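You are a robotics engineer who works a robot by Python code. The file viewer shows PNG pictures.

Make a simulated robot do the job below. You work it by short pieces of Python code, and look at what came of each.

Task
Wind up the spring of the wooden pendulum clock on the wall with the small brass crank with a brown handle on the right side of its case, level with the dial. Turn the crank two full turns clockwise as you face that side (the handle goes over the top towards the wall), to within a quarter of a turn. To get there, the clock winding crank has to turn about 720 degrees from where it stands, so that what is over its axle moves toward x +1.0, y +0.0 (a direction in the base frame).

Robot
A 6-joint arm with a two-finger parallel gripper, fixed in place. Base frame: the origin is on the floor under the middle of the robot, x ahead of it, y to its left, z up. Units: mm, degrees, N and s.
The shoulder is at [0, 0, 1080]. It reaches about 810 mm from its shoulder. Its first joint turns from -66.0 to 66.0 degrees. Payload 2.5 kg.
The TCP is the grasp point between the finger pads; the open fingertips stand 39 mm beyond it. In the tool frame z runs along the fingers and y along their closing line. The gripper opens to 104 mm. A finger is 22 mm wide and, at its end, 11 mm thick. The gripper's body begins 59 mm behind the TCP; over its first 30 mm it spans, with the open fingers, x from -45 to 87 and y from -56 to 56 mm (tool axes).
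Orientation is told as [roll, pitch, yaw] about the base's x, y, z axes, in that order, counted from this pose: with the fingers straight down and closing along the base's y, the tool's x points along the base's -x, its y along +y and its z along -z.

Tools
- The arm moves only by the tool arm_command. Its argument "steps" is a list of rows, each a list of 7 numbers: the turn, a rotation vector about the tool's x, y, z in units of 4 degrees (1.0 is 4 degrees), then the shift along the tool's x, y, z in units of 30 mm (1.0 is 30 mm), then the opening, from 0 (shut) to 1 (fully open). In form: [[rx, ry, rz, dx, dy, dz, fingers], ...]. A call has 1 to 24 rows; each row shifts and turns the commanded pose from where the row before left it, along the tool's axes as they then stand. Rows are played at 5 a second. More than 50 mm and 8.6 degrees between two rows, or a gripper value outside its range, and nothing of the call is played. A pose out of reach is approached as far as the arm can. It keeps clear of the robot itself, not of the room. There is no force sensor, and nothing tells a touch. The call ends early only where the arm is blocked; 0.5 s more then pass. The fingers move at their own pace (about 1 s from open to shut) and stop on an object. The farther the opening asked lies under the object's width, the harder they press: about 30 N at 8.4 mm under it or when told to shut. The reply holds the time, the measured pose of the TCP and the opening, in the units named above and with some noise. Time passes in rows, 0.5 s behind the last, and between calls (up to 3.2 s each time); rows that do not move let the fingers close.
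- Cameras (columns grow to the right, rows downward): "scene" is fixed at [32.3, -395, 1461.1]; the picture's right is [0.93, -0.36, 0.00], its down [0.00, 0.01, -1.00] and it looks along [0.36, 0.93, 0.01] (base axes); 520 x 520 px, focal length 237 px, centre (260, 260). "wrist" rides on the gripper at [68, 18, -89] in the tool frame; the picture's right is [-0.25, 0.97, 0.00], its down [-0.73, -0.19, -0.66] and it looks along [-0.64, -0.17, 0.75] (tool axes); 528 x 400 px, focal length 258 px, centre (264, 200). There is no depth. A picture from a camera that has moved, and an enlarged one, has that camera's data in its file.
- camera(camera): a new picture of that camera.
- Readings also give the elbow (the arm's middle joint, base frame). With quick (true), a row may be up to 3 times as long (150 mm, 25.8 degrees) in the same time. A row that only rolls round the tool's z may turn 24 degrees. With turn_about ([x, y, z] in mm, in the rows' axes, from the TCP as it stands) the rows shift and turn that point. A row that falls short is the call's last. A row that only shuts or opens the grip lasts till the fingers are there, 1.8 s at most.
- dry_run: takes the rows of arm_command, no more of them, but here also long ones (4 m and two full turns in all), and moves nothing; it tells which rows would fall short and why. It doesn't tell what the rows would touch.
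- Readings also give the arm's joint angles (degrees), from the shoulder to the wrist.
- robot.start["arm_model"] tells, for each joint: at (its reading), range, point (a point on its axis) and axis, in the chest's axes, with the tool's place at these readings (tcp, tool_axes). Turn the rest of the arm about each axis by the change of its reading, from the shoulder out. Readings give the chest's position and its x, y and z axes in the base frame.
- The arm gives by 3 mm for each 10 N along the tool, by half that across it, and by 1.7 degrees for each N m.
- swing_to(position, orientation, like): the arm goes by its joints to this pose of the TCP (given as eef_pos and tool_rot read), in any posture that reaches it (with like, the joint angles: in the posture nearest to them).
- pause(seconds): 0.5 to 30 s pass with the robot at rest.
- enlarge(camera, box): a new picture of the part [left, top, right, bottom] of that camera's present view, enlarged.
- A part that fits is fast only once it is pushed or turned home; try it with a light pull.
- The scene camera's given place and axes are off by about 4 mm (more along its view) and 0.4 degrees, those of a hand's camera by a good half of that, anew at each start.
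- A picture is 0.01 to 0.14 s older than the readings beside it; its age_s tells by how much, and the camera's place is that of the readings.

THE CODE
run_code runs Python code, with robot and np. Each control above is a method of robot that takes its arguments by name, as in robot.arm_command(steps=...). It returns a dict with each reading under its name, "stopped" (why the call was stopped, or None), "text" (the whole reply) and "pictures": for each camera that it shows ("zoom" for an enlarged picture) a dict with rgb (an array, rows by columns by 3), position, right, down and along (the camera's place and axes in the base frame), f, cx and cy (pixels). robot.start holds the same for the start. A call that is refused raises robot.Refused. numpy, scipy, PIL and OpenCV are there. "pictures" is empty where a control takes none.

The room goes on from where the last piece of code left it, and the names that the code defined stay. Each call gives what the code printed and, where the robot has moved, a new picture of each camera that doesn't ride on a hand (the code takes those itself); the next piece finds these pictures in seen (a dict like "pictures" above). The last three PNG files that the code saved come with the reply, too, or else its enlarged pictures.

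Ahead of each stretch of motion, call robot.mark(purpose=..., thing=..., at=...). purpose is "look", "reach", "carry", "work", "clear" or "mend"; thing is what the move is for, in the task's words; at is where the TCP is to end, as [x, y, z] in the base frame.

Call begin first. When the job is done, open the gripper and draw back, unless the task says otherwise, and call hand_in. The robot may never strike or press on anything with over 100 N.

Request:
begin()

```text
The code runs in /workdir/runs/start0.
t: 0.0
eef_pos: [242.0, -21.1, 1283.4]
tool_rot: [0.1, 0.0, 0.1]
finger_gap: 104.1
joint angles: [4.8, -7.6, 0.0, 86.3, -44.8, 126.6, -49.7]
elbow: [-16.7, -0.6, 1410.9]
chest position: [0.6, -0.5, 1080.5]
chest axes: [[1.0, 0.0, 0.0], [0.0, 1.0, 0.0], [0.0, 0.0, 1.0]]
at 0 s; pictures: scene
```

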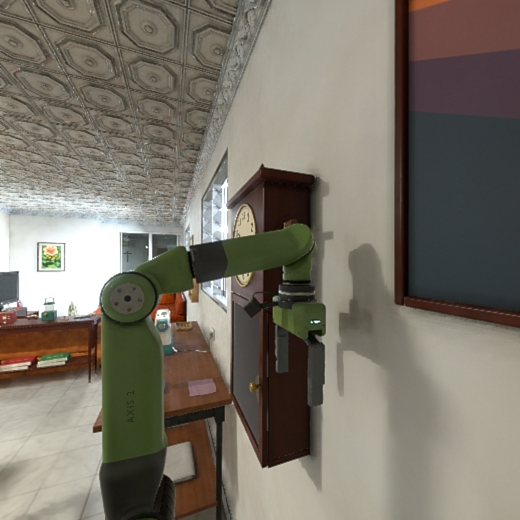

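```python
import json
from PIL import Image
s=robot.start
for k,v in s.items():
    if k!='pictures': print(k,':',v)
for k,v in s['pictures'].items():
    print(k,{a:b for a,b in v.items() if a!='rgb'})
r=robot.camera(camera='wrist')
print(r['text'])
p=r['pictures']['wrist']; print({a:b for a,b in p.items() if a!='rgb'})
Image.fromarray(p['rgb']).save('w0.png')
z=robot.enlarge(camera='scene',box=[220,160,340,280])
print(z['text'])
Image.fromarray(z['pictures']['zoom']['rgb']).save('z0.png')
```

```text
stopped : None
text : t: 0.0
eef_pos: [242.0, -21.1, 1283.4]
tool_rot: [0.1, 0.0, 0.1]
finger_gap: 104.1
joint angles: [4.8, -7.6, 0.0, 86.3, -44.8, 126.6, -49.7]
elbow: [-16.7, -0.6, 1410.9]
chest position: [0.6, -0.5, 1080.5]
chest axes: [[1.0, 0.0, 0.0], [0.0, 1.0, 0.0], [0.0, 0.0, 1.0]]
t : 0.0
eef_pos : [242.0, -21.1, 1283.4]
tool_rot : [0.1, 0.0, 0.1]
finger_gap : 104.1
joint angles : [4.8, -7.6, 0.0, 86.3, -44.8, 126.6, -49.7]
elbow : [-16.7, -0.6, 1410.9]
chest position : [0.6, -0.5, 1080.5]
chest axes : [[1.0, 0.0, 0.0], [0.0, 1.0, 0.0], [0.0, 0.0, 1.0]]
arm_model : {'at': [4.84, -7.62, 0.0, 86.26, -44.85, 126.61, -49.68], 'range': [[-64.0, 64.0], [-84.0, 118.0], [0.0, 0.0], [2.0, 147.0], [-164.0, 164.0], [-164.0, 164.0], [-172.0, 172.0]], 'point': [[0.0, 0.0, -115.0], [0.0, 0.0, 0.0], [-13.1, 1.1, 98.1], [-16.6, 1.4, 330.7], [62.5, -5.3, 374.6], [241.8, -20.5, 410.7], [241.8, -20.5, 346.7]], 'axis': [[0.0, 0.0, -1.0], [0.0843, 0.9964, 0.0], [0.0, 0.0, 0.0], [0.0843, 0.9964, 0.0], [0.9769, -0.0827, 0.197], [0.6603, 0.5602, -0.5002], [0.0, 0.0, -1.0]], 'slides': [False, False, False, False, False, False, False], 'tcp': [241.8, -20.5, 202.2], 'tool_axes': [[-1.0, 0.0, 0.0], [0.0, 1.0, 0.0], [0.0, 0.0, -1.0]]}
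scene {'position': array([  32.3, -395. , 1461.1]), 'right': array([ 0.9348, -0.3552,  0.    ]), 'down': array([ 0.0044,  0.0116, -0.9999]), 'along': array([0.3552, 0.9347, 0.0124]), 'f': 237.1, 'cx': 260.0, 'cy': 260.0, 'age_s': 0.096}
wrist {'position': array([ 172.9,   -2.3, 1372.2]), 'right': array([2.529e-01, 9.675e-01, 1.000e-04]), 'down': array([ 0.7291, -0.1907,  0.6572]), 'along': array([ 0.6359, -0.1663, -0.7537]), 'f': 257.9, 'cx': 264.0, 'cy': 200.0, 'age_s': 0.092}
taken
{'position': array([ 172.9,   -2.3, 1372.2]), 'right': array([2.529e-01, 9.675e-01, 1.000e-04]), 'down': array([ 0.7291, -0.1907,  0.6572]), 'along': array([ 0.6359, -0.1663, -0.7537]), 'f': 257.9, 'cx': 264.0, 'cy': 200.0, 'age_s': 0.092}
4.33 times; it has an f, cx and cy of its own
at 0 s; pictures: w0.png, z0.png
```

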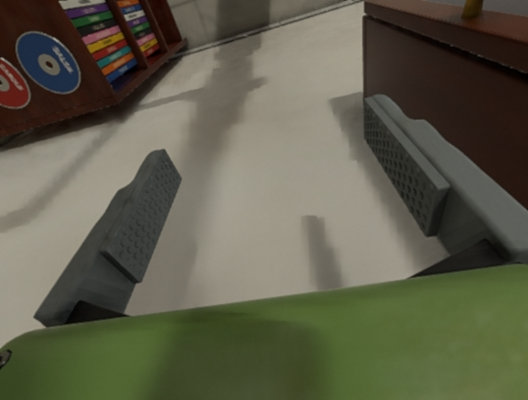

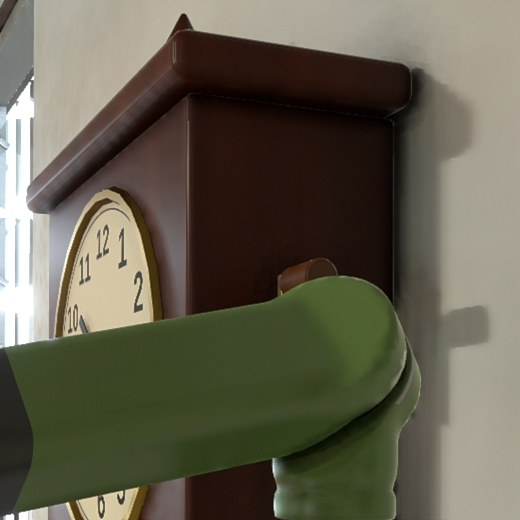

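```python
from scipy.spatial.transform import Rotation as Rot
from scipy.optimize import least_squares
import cv2
np.set_printoptions(precision=2,suppress=True,linewidth=160)
M=s['arm_model']; CH=np.array([0,0,1080.5])
def fk(q,full=False):
    R=np.eye(3); t=np.zeros(3); pts=[]
    for i in range(7):
        a=np.array(M['axis'][i],float); p=np.array(M['point'][i],float)
        pts.append(R@p+t+CH)
        if np.linalg.norm(a)<.5: continue
        Ri=Rot.from_rotvec(a/np.linalg.norm(a)*np.radians(q[i]-M['at'][i])).as_matrix()
        t=t+R@(p-Ri@p); R=R@Ri
    P=R@np.array(M['tcp'])+t+CH; T=R@np.array(M['tool_axes']).T
    return (P,T,np.array(pts)) if full else (P,T)
idx=[0,1,3,4,5,6]
lo=np.array([M['range'][i][0] for i in idx]);hi=np.array([M['range'][i][1] for i in idx])
def ik(P,T,q0):
    def f(x):
        q=np.zeros(7);q[idx]=x
        p,t=fk(q)
        return np.r_[p-P,200*Rot.from_matrix(t@T.T).as_rotvec()]
    r=least_squares(f,np.clip(np.array(q0)[idx],lo+.1,hi-.1),bounds=(lo,hi))
    q=np.zeros(7);q[idx]=r.x
    return q,np.linalg.norm(r.fun)
T0=np.diag([-1.,1,-1])
def rpy2T(r): return Rot.from_euler('xyz',r,degrees=True).as_matrix()@T0
def T2rpy(T): return Rot.from_matrix(T@T0.T).as_euler('xyz',degrees=True)
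def ray(p,u,v):
    d=p['along']+(u-p['cx'])/p['f']*p['right']+(v-p['cy'])/p['f']*p['down']
    return np.array(p['position']),d/np.linalg.norm(d)
def proj(p,X):
    d=np.array(X)-p['position']; z=d@p['along']
    return np.array([p['cx']+p['f']*(d@p['right'])/z,p['cy']+p['f']*(d@p['down'])/z])
def tri(rs):
    A=np.zeros((3,3));b=np.zeros(3)
    for o,d in rs:
        N=np.eye(3)-np.outer(d,d);A+=N;b+=N@o
    X=np.linalg.solve(A,b)
    return X,[np.linalg.norm(np.cross(X-o,d)) for o,d in rs]
def onplane(r,ax,val):
    o,d=r; return o+d*(val-o[ax])/d[ax]
S0=s['pictures']['scene']; W0=p; Z0=z['pictures']['zoom']
zz=robot.enlarge(camera='scene',box=[220,370,340,490])['pictures']['zoom']
Image.fromarray(zz['rgb']).save('z1.png')
zw=robot.enlarge(camera='wrist',box=[320,0,528,160])['pictures']['zoom']
Image.fromarray(zw['rgb']).save('z2.png')
print(tri([ray(S0,265,466),ray(W0,365,15)]))
def Tside(a):
    a=np.radians(a); zt=np.array([np.sin(a),np.cos(a),0]); xt=np.array([-np.cos(a),np.sin(a),0]); return np.c_[xt,np.cross(zt,xt),zt]
q0=np.array(s['joint angles'])
for a in (0,15,25,35):
  for P in ([240,-50,1510],[290,60,1510]):
    q,e=ik(np.array(P),Tside(a),q0); print(a,P,q,e,T2rpy(Tside(a)))
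```

```text
(array([ 234.84,  102.48, 1006.28]), [np.float64(1.4188403628098225), np.float64(1.418840362809794)])
0 [240, -50, 1510] [ 44.24   7.54   0.    64.58  30.81 164.   -50.94] 68.76101763671795 [90.  0.  0.]
0 [290, 60, 1510] [ 27.12   8.63   0.    63.86  31.79 155.99 -47.44] 4.140300077523902e-14 [90.  0.  0.]
15 [240, -50, 1510] [ 51.36   2.43   0.    71.77  26.72 164.   -55.09] 34.356674981444186 [ 90.   0. -15.]
15 [290, 60, 1510] [ 30.93  -0.84   0.    75.2   45.17 133.33 -32.99] 7.827761893128594e-14 [ 90.   0. -15.]
25 [240, -50, 1510] [ 56.6   -0.65   0.    75.15  24.98 164.   -56.29] 11.895681271207915 [ 90.   0. -25.]
25 [290, 60, 1510] [ 32.58  -7.03   0.    81.51  51.01 120.21 -25.36] 8.251488300333051e-14 [ 90.   0. -25.]
35 [240, -50, 1510] [ 61.4   -4.98   0.    79.52  31.57 154.86 -48.79] 2.7938019293649657e-13 [ 90.   0. -35.]
35 [290, 60, 1510] [ 33.05 -13.12   0.    86.85  55.46 106.85 -17.7 ] 1.3094992315207596e-13 [ 90.   0. -35.]
at 0 s; pictures: z1.png, z2.png
```

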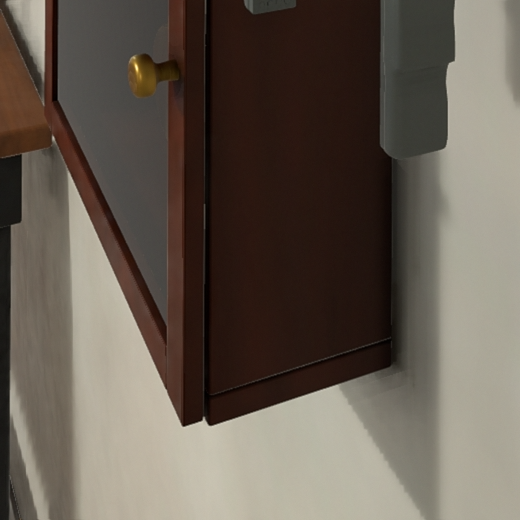

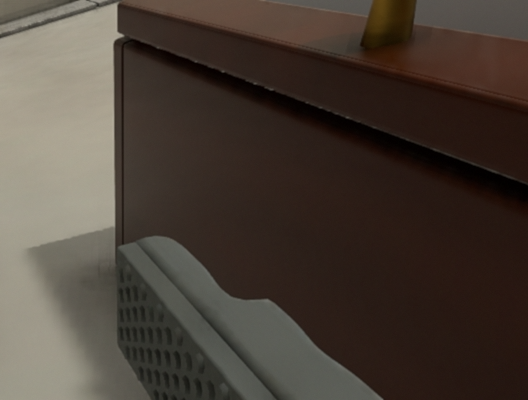

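```python
for a,b in [((185,427),(118,2)),((203,421),(117,33)),((210,425),(114,42))]:
    print(tri([ray(zz,*a),ray(zw,*b)]))
Y=103
for n,(pp,u,v) in dict(backbot=(zz,391,365),frontbot=(zz,210,425),fronttop=(Z0,190,95),backtop=(Z0,394,120),handle_base=(Z0,281,280)).items():
    print(n,onplane(ray(pp,u,v),1,Y))
for y in (30,40,50,60,70): print(y,onplane(ray(Z0,322,273),1,y))
print('frame',onplane(ray(S0,403,305),0,335),onplane(ray(S0,395,303),0,355))
for a in (20,25,30,35):
  for P in ([240,-30,1490],[250,-20,1510],[260,-10,1540],[250,50,1510],[340,50,1510],[295,50,1555],[295,50,1465]):
    q,e=ik(np.array(P),Tside(a),[40,0,0,75,40,130,-30]); print(a,P,q,round(e,1))
```

```text
(array([ 224.72,  100.68, 1004.89]), [np.float64(2.1932156215019125), np.float64(2.1932156215019045)])
(array([ 235.57,  100.51, 1004.77]), [np.float64(1.32224343273022), np.float64(1.322243432730218)])
(array([ 239.21,   99.87, 1002.12]), [np.float64(1.3242999140691316), np.float64(1.3242999140690352)])
backbot [351.46 103.   998.73]
frontbot [241.96 103.   998.91]
fronttop [ 230.91  103.   1645.01]
backtop [ 355.42  103.   1645.95]
handle_base [ 283.9   103.   1550.94]
30 [ 268.46   30.   1542.3 ]
40 [ 274.02   40.   1544.21]
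50 [ 279.57   50.   1546.12]
60 [ 285.13   60.   1548.03]
70 [ 290.69   70.   1549.94]
frame [ 335.   -157.18 1402.73] [ 355.   -128.14 1399.72]
20 [240, -30, 1490] [ 51.86  -2.62   0.    81.76  22.34 164.   -61.58] 16.8
20 [250, -20, 1510] [ 50.06  -0.35   0.    74.72  24.54 164.   -56.4 ] 4.0
20 [260, -10, 1540] [ 47.51   2.49   0.    64.44  36.13 154.21 -39.74] 0.0
20 [250, 50, 1510] [ 39.25  -8.54   0.    82.91  42.   139.2  -36.86] 0.0
20 [340, 50, 1510] [ 28.52   4.76   0.    68.74  50.64 121.53 -25.11] 0.0
20 [295, 50, 1555] [ 33.13   1.86   0.    61.49  50.76 127.19 -17.94] 0.0
20 [295, 50, 1465] [ 33.13  -4.56   0.    89.01  44.65 129.43 -40.93] 0.0
25 [240, -30, 1490] [ 54.71  -4.16   0.    83.23  21.87 164.   -61.76] 5.7
25 [250, -20, 1510] [ 52.25  -2.75   0.    77.24  29.78 157.21 -50.71] 0.0
25 [260, -10, 1540] [ 49.19  -0.53   0.    67.87  40.51 146.92 -34.7 ] 0.0
25 [250, 50, 1510] [ 40.66 -11.45   0.    85.47  45.54 132.82 -32.31] 0.0
25 [340, 50, 1510] [ 28.9    1.42   0.    72.69  52.99 114.88 -22.14] 0.0
25 [295, 50, 1555] [ 33.9   -1.42   0.    65.18  52.34 121.25 -15.1 ] 0.0
25 [295, 50, 1465] [ 33.9   -7.64   0.    92.    48.46 122.61 -36.7 ] 0.0
30 [240, -30, 1490] [ 57.2   -6.34   0.    85.31  26.17 158.75 -57.07] 0.0
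30 [250, -20, 1510] [ 54.01  -5.6    0.    80.13  35.84 148.93 -44.07] 0.0
30 [260, -10, 1540] [ 50.75  -3.52   0.    71.06  43.99 140.38 -30.39] 0.0
30 [250, 50, 1510] [ 41.87 -14.37   0.    87.84  48.56 126.63 -27.99] 0.0
30 [340, 50, 1510] [ 28.99  -1.84   0.    76.28  55.12 108.12 -19.04] 0.0
30 [295, 50, 1555] [ 34.4   -4.61   0.    68.51  53.7  115.19 -12.06] 0.0
30 [295, 50, 1465] [ 34.4  -10.73   0.    94.79  51.88 115.82 -32.61] 0.0
35 [240, -30, 1490] [ 59.06  -9.14   0.    87.92  33.05 150.11 -49.66] 0.0
35 [250, -20, 1510] [ 55.66  -8.47   0.    82.85  40.43 141.88 -38.72] 0.0
35 [260, -10, 1540] [ 52.18  -6.49   0.    74.01  46.9  134.23 -26.42] 0.0
35 [250, 50, 1510] [ 42.82 -17.29   0.    90.02  51.16 120.46 -23.74] 0.0
35 [340, 50, 1510] [ 28.74  -5.01   0.    79.55  57.01 101.15 -15.76] 0.0
35 [295, 50, 1555] [ 34.57  -7.71   0.    71.5   54.8  108.94  -8.79] 0.0
35 [295, 50, 1465] [ 34.57 -13.81   0.    97.37  54.97 108.88 -28.53] 0.0
at 0 s; pictures: none, as the robot has not moved
```

```python
def hand_pts(gap):
    pts=[]
    for sy in(-1,1):
        for x in(-11,11):
            for y in (gap/2,gap/2+11): pts.append([x,sy*y,39])
        for x in(-45,87):
            for z_ in(-59,-89): pts.append([x,sy*56,z_])
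    pts.append([90,18,-100])
    return np.array(pts,float)
def rows_from(poses,P0,T0_):
    rows=[];P,T=np.array(P0,float),T0_
    for (Pn,Tn,g) in poses:
        rv=np.degrees(Rot.from_matrix(T.T@Tn).as_rotvec())/4
        d=T.T@(Pn-P)/30
        rows.append([*map(float,rv),*map(float,d),float(g)]);P,T=Pn,Tn
    return rows
Pa=np.array(s['eef_pos']);Ta=rpy2T(s['tool_rot'])
Pb=np.array([240,-35,1520.]);Tb=Tside(30)
N=20;poses=[];q=q0.copy()
rv=Rot.from_matrix(Tb@Ta.T).as_rotvec()
for i in range(1,N+1):
    u=i/N; u=0.5*u+0.5*(3*u*u-2*u**3)
    P=Pa+(Pb-Pa)*u; T=Rot.from_rotvec(rv*u).as_matrix()@Ta; g=1-0.45*u
    poses.append((P,T,g)); q,e=ik(P,T,q)
    H=hand_pts(104*g)@T.T+P
    print(i,P,q,round(e,1),'maxx %.0f maxy %.0f'%(H[:,0].max(),H[:,1].max()),fk(q,True)[2][5])
rows=rows_from(poses,Pa,Ta)
print(robot.dry_run(steps=rows)['text'])
```

```text
1 [ 241.94  -21.5  1290.17] [  7.37  -7.43   0.    84.47 -43.4  128.64 -52.31] 0.0 maxx 287 maxy 43 [ 239.45  -30.98 1498.44]
2 [ 241.87  -21.99 1298.54] [ 10.24  -7.22   0.    82.6  -41.62 131.03 -55.  ] 0.0 maxx 287 maxy 43 [ 236.15  -42.66 1505.94]
3 [ 241.79  -22.56 1308.33] [ 13.6   -6.89   0.    80.49 -39.71 134.09 -58.16] 0.0 maxx 286 maxy 44 [ 232.11  -56.18 1513.88]
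4 [ 241.7   -23.21 1319.36] [ 17.38  -6.42   0.    78.23 -37.81 137.88 -61.74] 0.0 maxx 285 maxy 44 [ 227.35  -71.16 1521.77]
5 [ 241.59  -23.92 1331.46] [ 21.44  -5.81   0.    75.91 -36.07 142.44 -65.69] 0.0 maxx 284 maxy 44 [ 221.89  -87.18 1529.15]
6 [ 241.48  -24.69 1344.44] [ 25.68  -5.07   0.    73.66 -34.69 147.82 -69.99] 0.0 maxx 283 maxy 44 [ 215.81 -103.77 1535.65]
7 [ 241.37  -25.49 1358.14] [ 29.93  -4.25   0.    71.57 -33.92 154.1  -74.73] 0.0 maxx 282 maxy 43 [ 209.19 -120.45 1540.94]
8 [ 241.25  -26.33 1372.36] [ 34.08  -3.41   0.    69.77 -34.26 161.59 -80.27] 0.0 maxx 280 maxy 41 [ 202.16 -136.76 1544.84]
9 [ 241.12  -27.18 1386.94] [ 37.82  -3.4    0.    69.77 -30.09 164.   -81.03] 4.3 maxx 278 maxy 39 [ 192.85 -149.7  1544.82]
10 [ 241.    -28.05 1401.7 ] [ 41.14  -3.58   0.    70.36 -23.67 164.   -79.1 ] 9.5 maxx 275 maxy 37 [ 183.76 -160.54 1543.16]
11 [ 240.88  -28.92 1416.46] [ 44.09  -3.63   0.    70.9  -17.25 164.   -76.69] 13.4 maxx 272 maxy 34 [ 175.87 -170.37 1541.12]
12 [ 240.75  -29.77 1431.04] [ 46.68  -3.56   0.    71.36 -10.91 164.   -73.89] 15.8 maxx 270 maxy 30 [ 169.07 -179.28 1538.9 ]
13 [ 240.63  -30.61 1445.26] [ 48.95  -3.42   0.    71.75  -4.77 164.   -70.86] 16.6 maxx 269 maxy 27 [ 163.17 -187.36 1536.63]
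14 [ 240.52  -31.41 1458.96] [ 50.94  -3.24   0.    72.1    1.08 164.   -67.74] 15.9 maxx 269 maxy 23 [ 157.95 -194.61 1534.38]
15 [ 240.41  -32.18 1471.94] [ 52.69  -3.06   0.    72.45   6.52 164.   -64.7 ] 13.7 maxx 270 maxy 19 [ 153.22 -201.03 1532.12]
16 [ 240.3   -32.89 1484.04] [ 54.23  -2.93   0.    72.86  11.46 164.   -61.87] 10.4 maxx 270 maxy 16 [ 148.86 -206.58 1529.82]
17 [ 240.21  -33.54 1495.07] [ 55.58  -2.88   0.    73.36  15.83 164.   -59.36] 6.4 maxx 270 maxy 12 [ 144.8  -211.22 1527.44]
18 [ 240.13  -34.11 1504.86] [ 56.73  -2.9    0.    73.95  19.59 164.   -57.21] 2.0 maxx 269 maxy 9 [ 141.07 -214.96 1525.  ]
19 [ 240.06  -34.6  1513.23] [ 57.46  -3.22   0.    74.9   24.95 161.47 -53.21] 0.0 maxx 269 maxy 7 [ 138.   -216.18 1522.37]
20 [ 240.  -35. 1520.] [ 57.81  -3.7    0.    75.94  30.51 157.85 -48.71] 0.0 maxx 269 maxy 4 [ 135.75 -215.57 1520.  ]
would fall short: row 9, 10, 11, 12, 14 (row 9: joint 5 at its end (1 is at the shoulder); short by 8.0 mm and 3.0 degrees; another posture of the arm reaches the last pose)
at 0 s; pictures: scene
```

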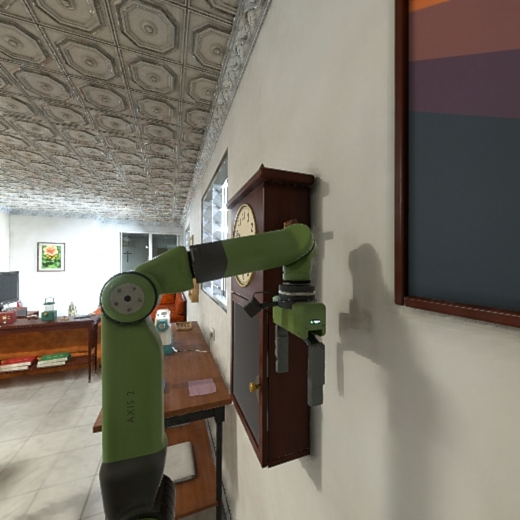

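```python
for a in (30,35,40,45):
  for P in ([240,-30,1410],[250,-15,1415],[255,0,1420]):
    q,e=ik(np.array(P),Tside(a),[50,-5,0,95,30,150,-60]); print(a,P,q,round(e,1))
qA,e=ik(np.array([250,-15,1415.]),Tside(35),[50,-5,0,95,30,150,-60])
N=20;poses=[]
for i in range(1,N+1):
    u=i/N; u=0.5*u+0.5*(3*u*u-2*u**3)
    q=q0+(qA-q0)*u; P,T,J=fk(q,True); g=1-0.4*u
    poses.append((P,T,g))
    H=hand_pts(104*g)@T.T+P
    print(i,P,T2rpy(T),'maxx %.0f maxy %.0f'%(H[:,0].max(),H[:,1].max()),J[5])
rows=rows_from(poses,Pa,Ta)
print(np.array(rows))
print(robot.dry_run(steps=rows)['text'])
```

```text
30 [240, -30, 1410] [ 57.2   -8.35   0.   104.34  16.32 160.03 -77.33] 0.0
30 [250, -15, 1415] [ 53.31  -9.49   0.   104.32  26.7  149.27 -66.47] 0.0
30 [255, 0, 1420] [ 50.15 -10.97   0.   104.58  32.92 142.39 -59.59] 0.0
35 [240, -30, 1410] [ 59.06 -11.2    0.   106.88  24.8  151.01 -68.88] 0.0
35 [250, -15, 1415] [ 54.95 -12.43   0.   106.88  32.99 141.93 -60.12] 0.0
35 [255, 0, 1420] [ 51.6  -13.97   0.   107.08  38.3  135.57 -54.01] 0.0
40 [240, -30, 1410] [ 60.82 -14.13   0.   109.33  31.28 143.69 -62.29] 0.0
40 [250, -15, 1415] [ 56.44 -15.44   0.   109.3   38.32 135.25 -54.56] 0.0
40 [255, 0, 1420] [ 52.87 -17.04   0.   109.45  43.03 129.08 -48.88] 0.0
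45 [240, -30, 1410] [ 62.46 -17.15   0.   111.65  36.74 137.1  -56.56] 0.0
45 [250, -15, 1415] [ 57.74 -18.53   0.   111.59  43.04 128.86 -49.4 ] 0.0
45 [255, 0, 1420] [ 53.9  -20.17   0.   111.67  47.31 122.67 -43.97] 0.0
1 [ 239.4   -17.06 1280.57] [ 2.55  0.55 -0.84] maxx 286 maxy 47 [ 241.25  -26.38 1488.85]
2 [ 236.71  -13.09 1278.82] [ 5.66  1.12 -1.95] maxx 285 maxy 52 [ 240.08  -33.8  1486.26]
3 [ 234.03   -8.36 1277.57] [ 9.32  1.75 -3.23] maxx 284 maxy 59 [ 238.39  -42.41 1483.23]
4 [ 231.63   -2.99 1277.18] [13.45  2.37 -4.64] maxx 283 maxy 65 [ 236.07  -52.01 1479.79]
5 [ 229.77    2.79 1277.98] [18.01  2.97 -6.18] maxx 282 maxy 72 [ 233.05  -62.39 1476.  ]
6 [ 228.67    8.71 1280.23] [22.92  3.5  -7.82] maxx 282 maxy 78 [ 229.23  -73.33 1471.91]
7 [ 228.47   14.42 1284.13] [28.12  3.93 -9.55] maxx 282 maxy 84 [ 224.6   -84.6  1467.58]
8 [ 229.24   19.53 1289.77] [ 33.55   4.24 -11.36] maxx 282 maxy 88 [ 219.14  -95.98 1463.06]
9 [ 230.93   23.67 1297.14] [ 39.13   4.41 -13.25] maxx 282 maxy 91 [ 212.88 -107.27 1458.4 ]
10 [ 233.41   26.49 1306.13] [ 44.79   4.43 -15.21] maxx 282 maxy 92 [ 205.89 -118.25 1453.66]
11 [ 236.45   27.75 1316.51] [ 50.45   4.29 -17.25] maxx 282 maxy 91 [ 198.27 -128.74 1448.9 ]
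12 [ 239.76   27.29 1328.01] [ 56.05   4.02 -19.35] maxx 282 maxy 87 [ 190.16 -138.59 1444.17]
13 [ 243.03   25.11 1340.26] [ 61.5    3.63 -21.5 ] maxx 280 maxy 82 [ 181.73 -147.68 1439.55]
14 [ 245.96   21.33 1352.88] [ 66.75   3.15 -23.68] maxx 279 maxy 75 [ 173.15 -155.91 1435.08]
15 [ 248.32   16.21 1365.45] [ 71.71   2.6  -25.86] maxx 282 maxy 67 [ 164.64 -163.22 1430.83]
16 [ 249.96   10.12 1377.59] [ 76.32   2.02 -27.99] maxx 284 maxy 58 [ 156.41 -169.58 1426.86]
17 [ 250.84    3.48 1388.92] [ 80.53   1.44 -30.03] maxx 284 maxy 48 [ 148.66 -174.99 1423.23]
18 [ 251.02   -3.22 1399.11] [ 84.25   0.9  -31.92] maxx 284 maxy 39 [ 141.61 -179.47 1420.  ]
19 [ 250.67   -9.53 1407.89] [ 87.43   0.41 -33.6 ] maxx 283 maxy 30 [ 135.46 -183.06 1417.24]
20 [ 250.  -15. 1415.] [ 90.   0. -35.] maxx 281 maxy 23 [ 130.41 -185.79 1415.  ]
[[-0.61  0.13  0.24  0.09  0.13  0.09  0.99]
 [-0.78  0.12  0.29  0.09  0.13  0.06  0.97]
 [-0.92  0.11  0.34  0.09  0.15  0.06  0.96]
 [-1.05  0.08  0.38  0.09  0.17  0.04  0.94]
 [-1.16  0.04  0.41  0.08  0.19  0.02  0.92]
 [-1.25 -0.02  0.43  0.06  0.2  -0.01  0.9 ]
 [-1.33 -0.09  0.44  0.04  0.22 -0.04  0.87]
 [-1.39 -0.17  0.43  0.02  0.24 -0.08  0.85]
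 [-1.43 -0.25  0.4  -0.01  0.26 -0.12  0.82]
 [-1.45 -0.32  0.37 -0.04  0.28 -0.17  0.8 ]
 [-1.45 -0.4   0.32 -0.06  0.3  -0.2   0.78]
 [-1.44 -0.46  0.26 -0.08  0.31 -0.23  0.75]
 [-1.4  -0.51  0.19 -0.1   0.33 -0.26  0.73]
 [-1.34 -0.54  0.13 -0.11  0.34 -0.28  0.7 ]
 [-1.27 -0.56  0.06 -0.12  0.34 -0.28  0.68]
 [-1.18 -0.55  0.01 -0.12  0.34 -0.28  0.66]
 [-1.07 -0.53 -0.04 -0.12  0.33 -0.27  0.64]
 [-0.94 -0.49 -0.07 -0.11  0.31 -0.24  0.63]
 [-0.8  -0.43 -0.09 -0.1   0.27 -0.21  0.61]
 [-0.64 -0.35 -0.09 -0.08  0.23 -0.17  0.6 ]]
every row is in reach
at 0 s; pictures: scene
```

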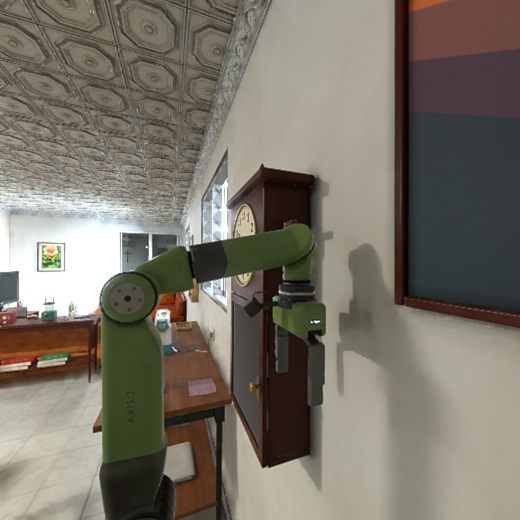

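```python
PA,TA=fk(qA)
N=20;poses=[];qq=q0.copy()
for i in range(1,N+1):
    u=i/N; u=0.5*u+0.5*(3*u*u-2*u**3)
    q=q0+(qA-q0)*u; Pt=Pa+(PA-Pa)*u
    def f(x):
        q2=q.copy();q2[[0,1,3]]=x;return fk(q2)[0]-Pt
    q[[0,1,3]]=least_squares(f,q[[0,1,3]]).x
    P,T,J=fk(q,True); g=1-0.45*u
    poses.append((P,T,g))
    H=hand_pts(104*g)@T.T+P
    print(i,P,q,T2rpy(T),'maxx %.0f maxy %.0f'%(H[:,0].max(),H[:,1].max()),J[5])
rows=rows_from(poses,Pa,Ta)
print(np.linalg.norm(np.array(rows)[:,:3],axis=1)*4)
print(robot.dry_run(steps=rows)['text'])
```

```text
1 [ 242.23  -20.93 1287.17] [  7.07  -7.76   0.    85.45 -42.57 127.04 -50.  ] [ 2.42 -0.91 -1.67] maxx 288 maxy 43 [ 238.67  -29.62 1495.46]
2 [ 242.51  -20.71 1291.82] [  9.6   -7.91   0.    84.73 -39.82 127.58 -50.37] [ 5.36 -1.75 -3.53] maxx 289 maxy 45 [ 234.98  -39.76 1499.31]
3 [ 242.84  -20.46 1297.27] [ 12.54  -8.09   0.    84.05 -36.6  128.21 -50.8 ] [ 8.79 -2.63 -5.68] maxx 289 maxy 46 [ 230.3   -51.23 1503.1 ]
4 [ 243.22  -20.17 1303.4 ] [ 15.82  -8.3    0.    83.48 -32.98 128.93 -51.28] [12.65 -3.48 -8.04] maxx 289 maxy 47 [ 224.6   -63.66 1506.46]
5 [ 243.63  -19.86 1310.13] [ 19.38  -8.54   0.    83.11 -29.   129.71 -51.82] [ 16.89  -4.27 -10.57] maxx 289 maxy 48 [ 217.91  -76.67 1509.09]
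6 [ 244.06  -19.53 1317.35] [ 23.14  -8.82   0.    83.   -24.73 130.55 -52.39] [ 21.44  -4.95 -13.21] maxx 288 maxy 48 [ 210.34  -89.9  1510.7 ]
7 [ 244.53  -19.17 1324.97] [ 27.02  -9.13   0.    83.19 -20.23 131.44 -52.99] [ 26.28  -5.49 -15.91] maxx 287 maxy 48 [ 202.01 -103.04 1511.06]
8 [ 245.01  -18.81 1332.88] [ 30.95  -9.47   0.    83.74 -15.55 132.36 -53.62] [ 31.35  -5.87 -18.62] maxx 285 maxy 48 [ 193.11 -115.79 1510.01]
9 [ 245.5   -18.43 1340.99] [ 34.82  -9.84   0.    84.66 -10.76 133.31 -54.26] [ 36.62  -6.07 -21.29] maxx 283 maxy 47 [ 183.87 -127.89 1507.4 ]
10 [ 246.    -18.05 1349.2 ] [ 38.56 -10.23   0.    85.96  -5.91 134.26 -54.91] [ 42.05  -6.07 -23.86] maxx 281 maxy 45 [ 174.54 -139.13 1503.17]
11 [ 246.5   -17.67 1357.41] [ 42.07 -10.64   0.    87.63  -1.05 135.22 -55.56] [ 47.59  -5.88 -26.28] maxx 283 maxy 44 [ 165.43 -149.31 1497.3 ]
12 [ 246.99  -17.29 1365.52] [ 45.27 -11.05   0.    89.63   3.74 136.16 -56.2 ] [ 53.18  -5.5  -28.49] maxx 284 maxy 42 [ 156.84 -158.28 1489.89]
13 [ 247.47  -16.93 1373.43] [ 48.06 -11.44   0.    91.89   8.42 137.08 -56.83] [ 58.78  -4.96 -30.43] maxx 285 maxy 39 [ 149.11 -165.93 1481.11]
14 [ 247.94  -16.57 1381.05] [ 50.39 -11.78   0.    94.33  12.92 137.97 -57.43] [ 64.28  -4.29 -32.04] maxx 285 maxy 37 [ 142.53 -172.21 1471.27]
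15 [ 248.38  -16.24 1388.27] [ 52.22 -12.07   0.    96.84  17.19 138.81 -58.  ] [ 69.61  -3.53 -33.3 ] maxx 285 maxy 34 [ 137.33 -177.12 1460.77]
16 [ 248.78  -15.93 1395.  ] [ 53.54 -12.28   0.    99.3   21.16 139.6  -58.54] [ 74.66  -2.72 -34.2 ] maxx 284 maxy 32 [ 133.6  -180.76 1450.09]
17 [ 249.16  -15.64 1401.13] [ 54.39 -12.4    0.   101.62  24.79 140.31 -59.02] [ 79.33  -1.92 -34.76] maxx 284 maxy 29 [ 131.29 -183.24 1439.73]
18 [ 249.49  -15.39 1406.58] [ 54.84 -12.46   0.   103.69  28.01 140.94 -59.45] [ 83.5   -1.18 -35.02] maxx 283 maxy 27 [ 130.2  -184.76 1430.17]
19 [ 249.77  -15.17 1411.23] [ 54.99 -12.46   0.   105.46  30.76 141.49 -59.82] [ 87.09  -0.53 -35.08] maxx 282 maxy 25 [ 130.03 -185.53 1421.82]
20 [ 250.  -15. 1415.] [ 54.95 -12.43   0.   106.88  32.99 141.93 -60.12] [ 90.   0. -35.] maxx 281 maxy 23 [ 130.41 -185.79 1415.  ]
[3.04 3.55 4.07 4.5  4.85 5.12 5.35 5.52 5.66 5.75 5.81 5.82 5.77 5.65 5.44 5.14 4.74 4.24 3.65 2.96]
every row is in reach
at 0 s; pictures: scene
```

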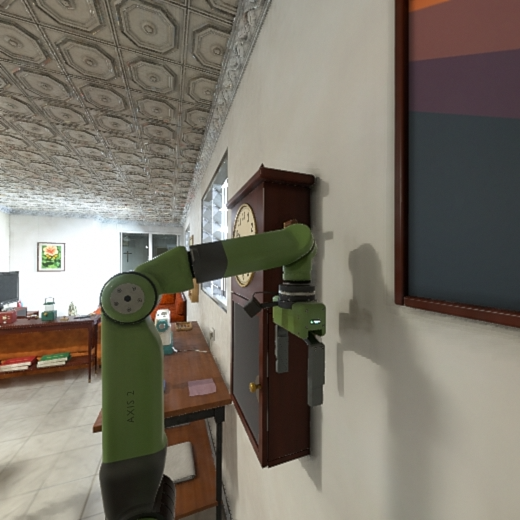

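```python
robot.mark(purpose='reach',thing='clock winding crank handle',at=[250,-15,1415])
r=robot.arm_command(steps=rows)
print(r['text'],r['stopped'])
rA=r
W1=robot.camera(camera='wrist')['pictures']['wrist']
Image.fromarray(W1['rgb']).save('w1.png')
Z1=robot.enlarge(camera='scene',box=[250,200,330,280])['pictures']['zoom']
Image.fromarray(Z1['rgb']).save('z1.png')
```

```text
t: 4.4
eef_pos: [248.4, -15.8, 1414.4]
tool_rot: [90.0, 0.1, -35.2]
finger_gap: 57.2
joint angles: [55.0, -12.6, 0.0, 107.0, 33.1, 141.8, -60.0]
elbow: [-28.6, 37.7, 1409.1]
joints allow a turn about the tool's z of: [230.0, -110.0]
chest position: [0.6, -0.5, 1080.5]
chest axes: [[1.0, 0.0, 0.0], [0.0, 1.0, 0.0], [0.0, 0.0, 1.0]] None
at 4 s; pictures: scene, w1.png, z1.png
```

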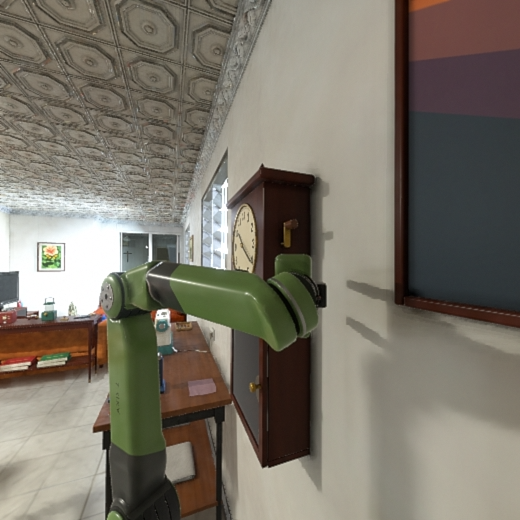

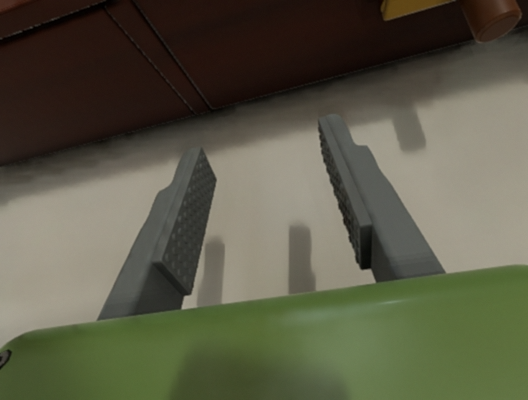

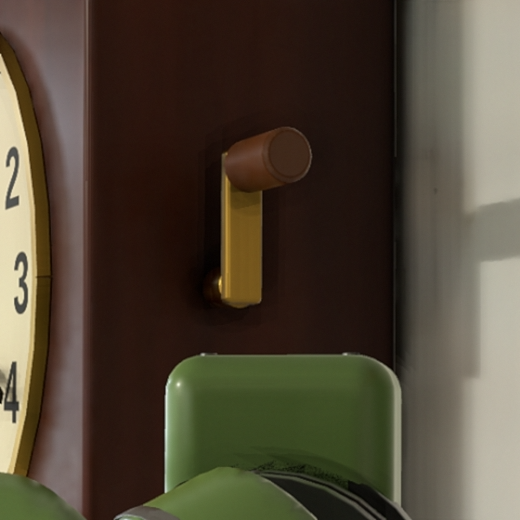

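```python
ZW1=robot.enlarge(camera='wrist',box=[368,0,528,121])['pictures']['zoom']
Image.fromarray(ZW1['rgb']).save('zw1.png')
def crop(p,box,sc,name,gamma=0.6):
    im=p['rgb'][box[1]:box[3],box[0]:box[2]].astype(float)/255
    im=(im**gamma*255).astype(np.uint8)
    Image.fromarray(cv2.resize(im,None,fx=sc,fy=sc,interpolation=cv2.INTER_CUBIC)).save(name)
crop(Z1,[180,110,330,330],4,'c1.png')
crop(ZW1,[0,0,528,200],2,'c2.png')
```

```text
at 4 s; pictures: zw1.png, c1.png, c2.png
```

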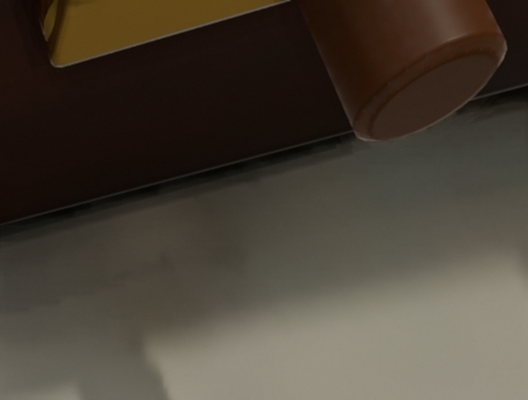

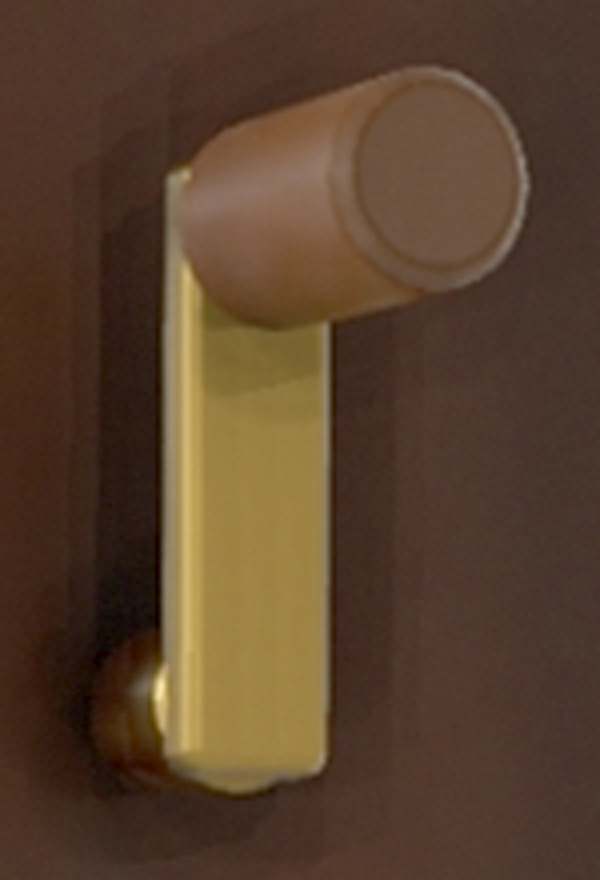

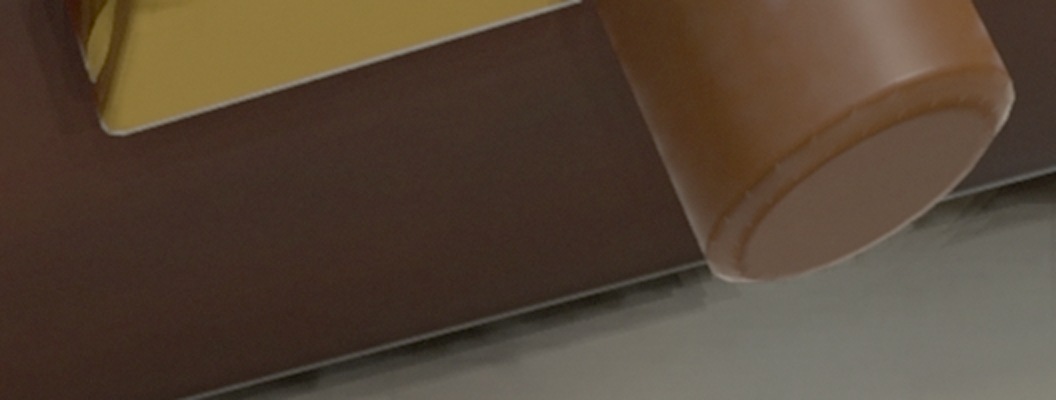

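```python
c1=lambda u,v:(180+u/4,110+v/4)
c2=lambda u,v:(u/2,v/2)
E,e=tri([ray(Z1,*c1(437,172)),ray(ZW1,*c2(868,193))]);print('handle end',E,e)
C,e=tri([ray(Z1,*c1(325,768)),ray(ZW1,*c2(118,133))]);print('arm corner',C,e)
for y in (C[1],):
    for n,uv in dict(BR=(325,768),BL=(196,762),TL=(190,170),hbase_bot=(280,328),hbase_left=(183,225),R=(330,325)).items(): print(n,onplane(ray(Z1,*c1(*uv)),1,y))
for n,uv in dict(top=(425,66),bot=(435,291),right=(528,180),left=(330,180)).items(): print(n,onplane(ray(Z1,*c1(*uv)),1,E[1]+2))
for n,uv in dict(boss_l=(95,712),boss_b=(160,792)).items(): print(n,onplane(ray(Z1,*c1(*uv)),1,100))
# case back edge in wrist view
print([onplane(ray(W1,*uv),1,101) for uv in [(0,166),(210,110),(470,40)]])
print(onplane(ray(Z1,395,150),1,101),onplane(ray(Z1,88,150),1,101))
```

```text
handle end [ 280.1    53.71 1546.92] [np.float64(2.1930960017142644), np.float64(2.1930960017141294)]
arm corner [ 289.12   89.17 1500.31] [np.float64(1.8543519692508434), np.float64(1.8543519692505581)]
BR [ 290.5    89.17 1498.96]
BL [ 277.79   89.17 1499.17]
TL [ 277.28   89.17 1551.12]
hbase_bot [ 286.11   89.17 1537.68]
hbase_left [ 276.59   89.17 1546.25]
R [ 291.07   89.17 1538.2 ]
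top [ 282.08   55.71 1554.83]
bot [ 282.99   55.71 1536.19]
right [ 291.79   55.71 1545.93]
left [ 273.21   55.71 1544.84]
boss_l [ 273.27  100.   1504.23]
boss_b [ 279.69  100.   1497.25]
[array([ 343.55,  101.  , 1112.26]), array([ 344.05,  101.  , 1359.38]), array([ 343.7 ,  101.  , 1581.62])]
[ 353.39  101.   1558.42] [ 229.33  101.   1551.  ]
at 4 s; pictures: none, as the robot has not moved
```

```python
Pc,Tc=PA.copy(),TA.copy()
def state(r): return np.array(r['eef_pos']),rpy2T(r['tool_rot'])
Pm,Tm=state(r)
def line(P0,T0_,P1,T1,g0,g1,N):
    rv=Rot.from_matrix(T1@T0_.T).as_rotvec();out=[]
    for i in range(1,N+1):
        u=i/N; u=0.4*u+0.6*(3*u*u-2*u**3)
        out.append((P0+(P1-P0)*u,Rot.from_rotvec(rv*u).as_matrix()@T0_,g0+(g1-g0)*u))
    return out
PB=np.array([250,-6,1546.]);TB=Tside(25)
rows=rows_from(line(Pm,Tm,PB,TB,.55,.45,9),Pm,Tm)
d=robot.dry_run(steps=rows)['text'];print(d)
if 'every row' in d:
    robot.mark(purpose='reach',thing='clock winding crank handle',at=PB.tolist())
    r=robot.arm_command(steps=rows);print(r['text'],r['stopped']);rB=r
    W2=robot.camera(camera='wrist')['pictures']['wrist']
    Image.fromarray(W2['rgb']).save('w2.png')
```

```text
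every row is in reach
t: 6.8
eef_pos: [250.7, -4.1, 1546.3]
tool_rot: [89.8, 0.2, -25.2]
finger_gap: 46.5
joint angles: [49.9, -1.7, 0.0, 67.5, 40.8, 147.7, -33.5]
elbow: [12.1, -11.7, 1411.0]
joints allow a turn about the tool's z of: [200.0, -130.0]
chest position: [0.6, -0.5, 1080.5]
chest axes: [[1.0, 0.0, 0.0], [0.0, 1.0, 0.0], [0.0, 0.0, 1.0]] None
at 7 s; pictures: scene, w2.png
```

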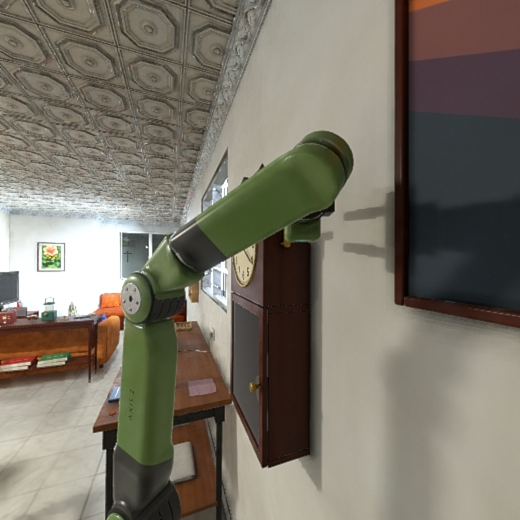

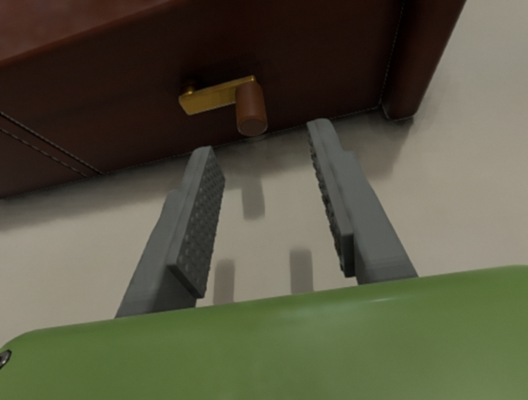

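```python
ZW2=robot.enlarge(camera='wrist',box=[168,60,284,148])['pictures']['zoom']
crop(ZW2,[0,0,528,400],2,'c1.png')
ZW2f=robot.enlarge(camera='wrist',box=[170,100,368,250])['pictures']['zoom']
crop(ZW2f,[0,0,528,400],2,'c2.png',0.8)
crop(W2,[0,0,528,400],2,'c3.png')
for pp in (W1,ZW1,W2,ZW2): print({a:b for a,b in pp.items() if a!='rgb'})
for i in range(3): print(robot.camera(camera='wrist')['pictures']['wrist']['position'])
```

```text
{'position': array([ 141.8,  -48.6, 1432.6]), 'right': array([ 0.21, -0.15,  0.97]), 'down': array([ 0.22, -0.96, -0.19]), 'along': array([ 0.95,  0.25, -0.17]), 'f': 257.9, 'cx': 264.0, 'cy': 200.0, 'age_s': 0.086}
{'position': array([ 141.8,  -48.6, 1432.6]), 'right': array([ 0.21, -0.15,  0.97]), 'down': array([ 0.22, -0.96, -0.19]), 'along': array([ 0.95,  0.25, -0.17]), 'f': 851.2, 'cx': -343.2, 'cy': 660.0, 'age_s': 0.086}
{'position': array([ 150.9,  -54.9, 1564.6]), 'right': array([ 0.23, -0.1 ,  0.97]), 'down': array([ 0.38, -0.9 , -0.19]), 'along': array([ 0.89,  0.41, -0.17]), 'f': 257.9, 'cx': 264.0, 'cy': 200.0, 'age_s': 0.093}
{'position': array([ 150.9,  -54.9, 1564.6]), 'right': array([ 0.23, -0.1 ,  0.97]), 'down': array([ 0.38, -0.9 , -0.19]), 'along': array([ 0.89,  0.41, -0.17]), 'f': 1172.4, 'cx': 436.7, 'cy': 636.4, 'age_s': 0.093}
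[ 150.9  -54.9 1564.6]
[ 150.9  -54.9 1564.6]
[ 150.9  -54.9 1564.6]
at 7 s; pictures: c1.png, c2.png, c3.png
```

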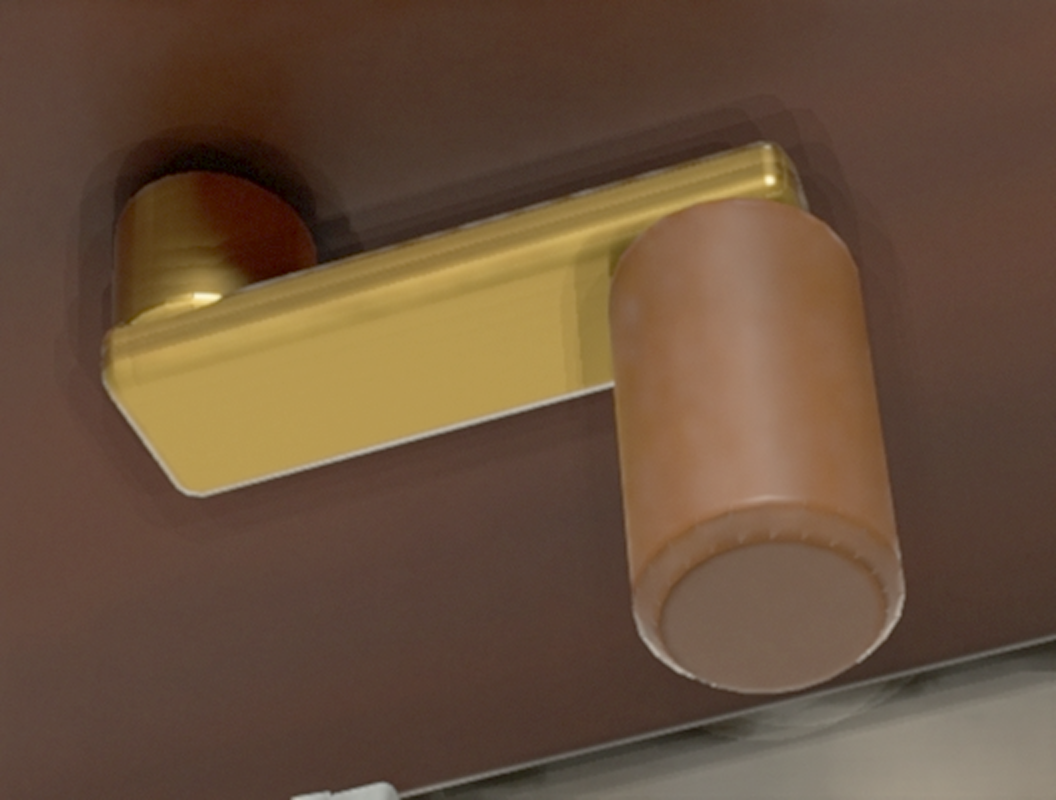

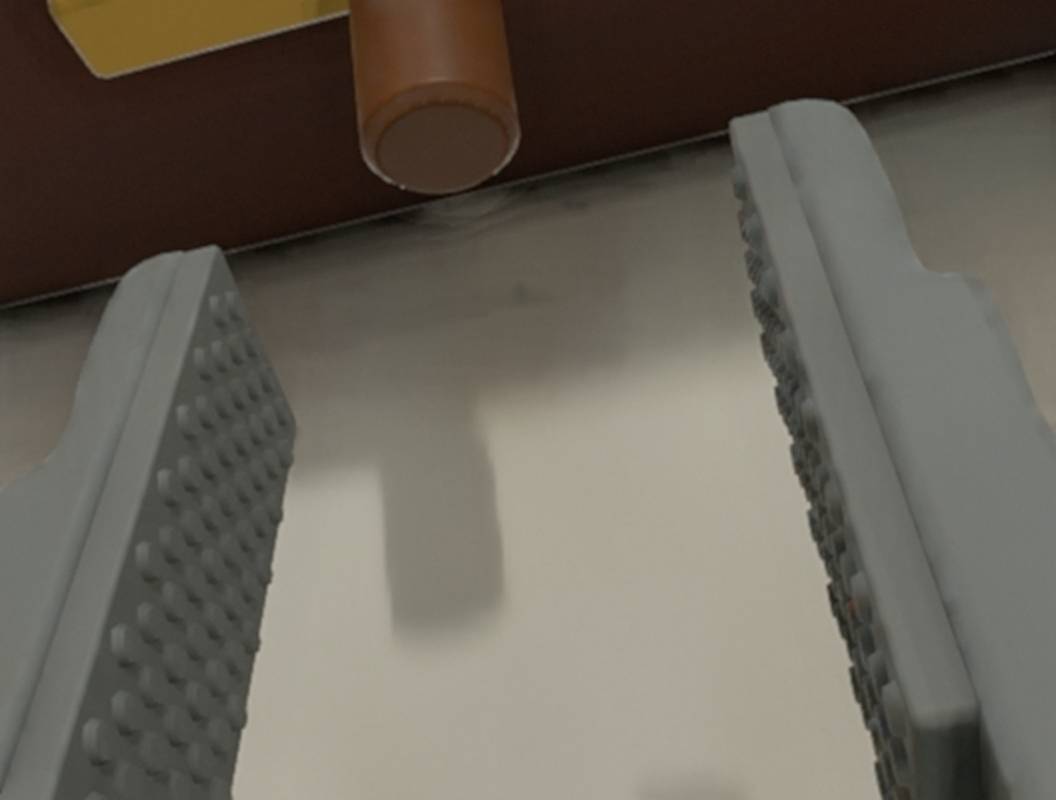

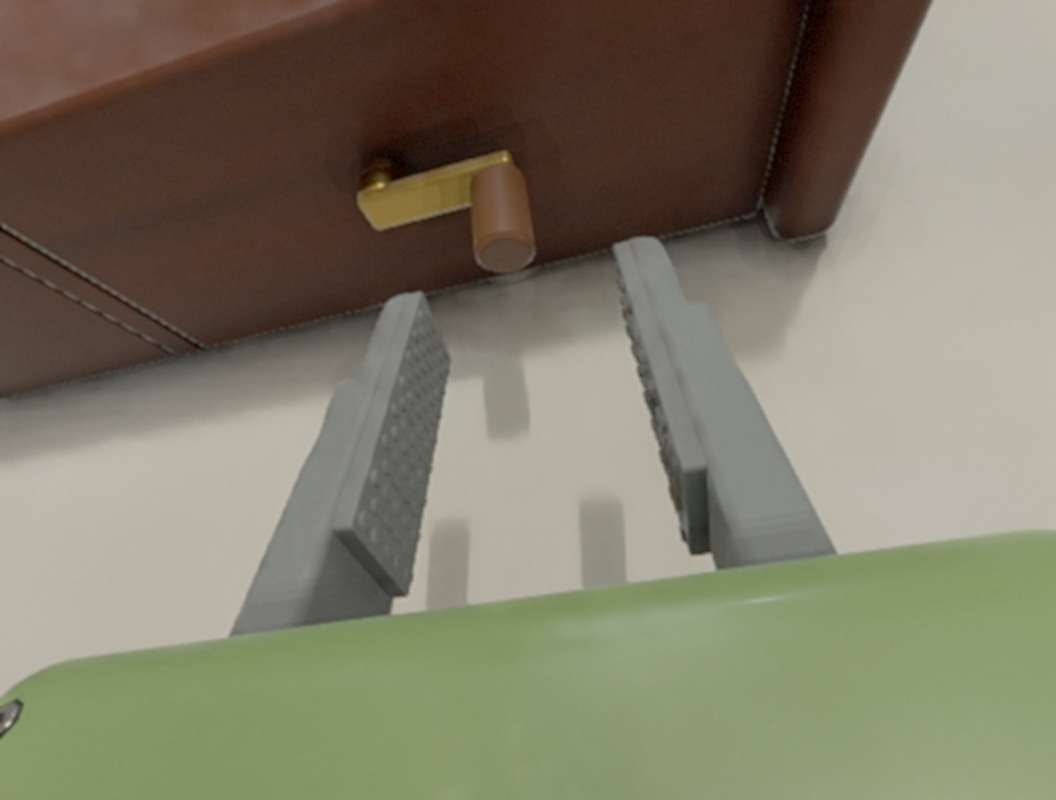

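```python
h=lambda u,v:(u/2,v/2)
for n,rs in dict(
 end_w=[ray(ZW1,*h(868,193)),ray(ZW2,*h(773,617))],
 end_all=[ray(ZW1,*h(868,193)),ray(ZW2,*h(773,617)),ray(Z1,*c1(437,172))],
 corner_w=[ray(ZW1,*h(115,134)),ray(ZW2,*h(194,496))],
 corner_all=[ray(ZW1,*h(115,134)),ray(ZW2,*h(194,496)),ray(Z1,*c1(325,768))],
 seam_back=[ray(W1,212,109),ray(W2,*h(205,347))],
 seam_back2=[ray(W1,194,112),ray(W2,*h(174,353))],
 topback=[ray(W2,*h(760,210)),ray(Z0,394,120)],
 ).items():
    X,e=tri(rs);print(n,X,np.array(e))
P2,T2=state(rB)
print(fk(rB['joint angles'])[0],fk(rA['joint angles'])[0],fk(q0)[0])
g=rB['finger_gap']/2
for x in (11,-11):
  for y in(-g,g): print(x,y,proj(ZW2f,P2+T2@np.array([x,y,39]))*2)
for n,uv,y in [('L tip',(218,246),-g),('L tip2',(297,428),-g),('R tip',(730,120),g)]:
    o,d=ray(ZW2f,*h(*uv)); o=T2.T@(o-P2);d=T2.T@d; print(n,onplane((o,d),1,y),onplane((o,d),2,39))
```

```text
end_w [ 269.55   47.58 1540.67] [0.04 0.04]
end_all [ 275.16   49.62 1542.8 ] [2.29 3.61 4.42]
corner_w [ 275.96   78.03 1495.69] [0.17 0.17]
corner_all [ 280.8    79.97 1496.52] [2.23 3.19 4.51]
seam_back [ 341.02   98.68 1362.58] [0.45 0.45]
seam_back2 [ 338.85   98.41 1345.74] [0.9 0.9]
topback [ 367.92  122.2  1651.43] [1.58 1.58]
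[ 250.98   -4.27 1546.73] [ 249.61  -14.56 1415.07] [ 241.83  -20.18 1282.43]
11 -23.25 [252.42 203.84]
11 23.25 [707.02  93.6 ]
-11 -23.25 [324.16 377.96]
-11 23.25 [739.09 287.3 ]
L tip [ 14.3  -23.25  24.64] [  7.39 -28.45  39.  ]
L tip2 [ -6.97 -23.25  24.36] [-16.79 -28.57  39.  ]
R tip [22.58 23.25  8.07] [ 7.8  25.01 39.  ]
at 7 s; pictures: none, as the robot has not moved
```

```python
ZL=robot.enlarge(camera='wrist',box=[140,230,252,315])['pictures']['zoom']
ZR=robot.enlarge(camera='wrist',box=[290,210,402,295])['pictures']['zoom']
crop(ZL,[0,0,528,400],2,'c1.png');crop(ZR,[0,0,528,400],2,'c2.png')
crop(W0,[120,80,460,300],3,'c3.png')
```

```text
at 7 s; pictures: c1.png, c2.png, c3.png
```

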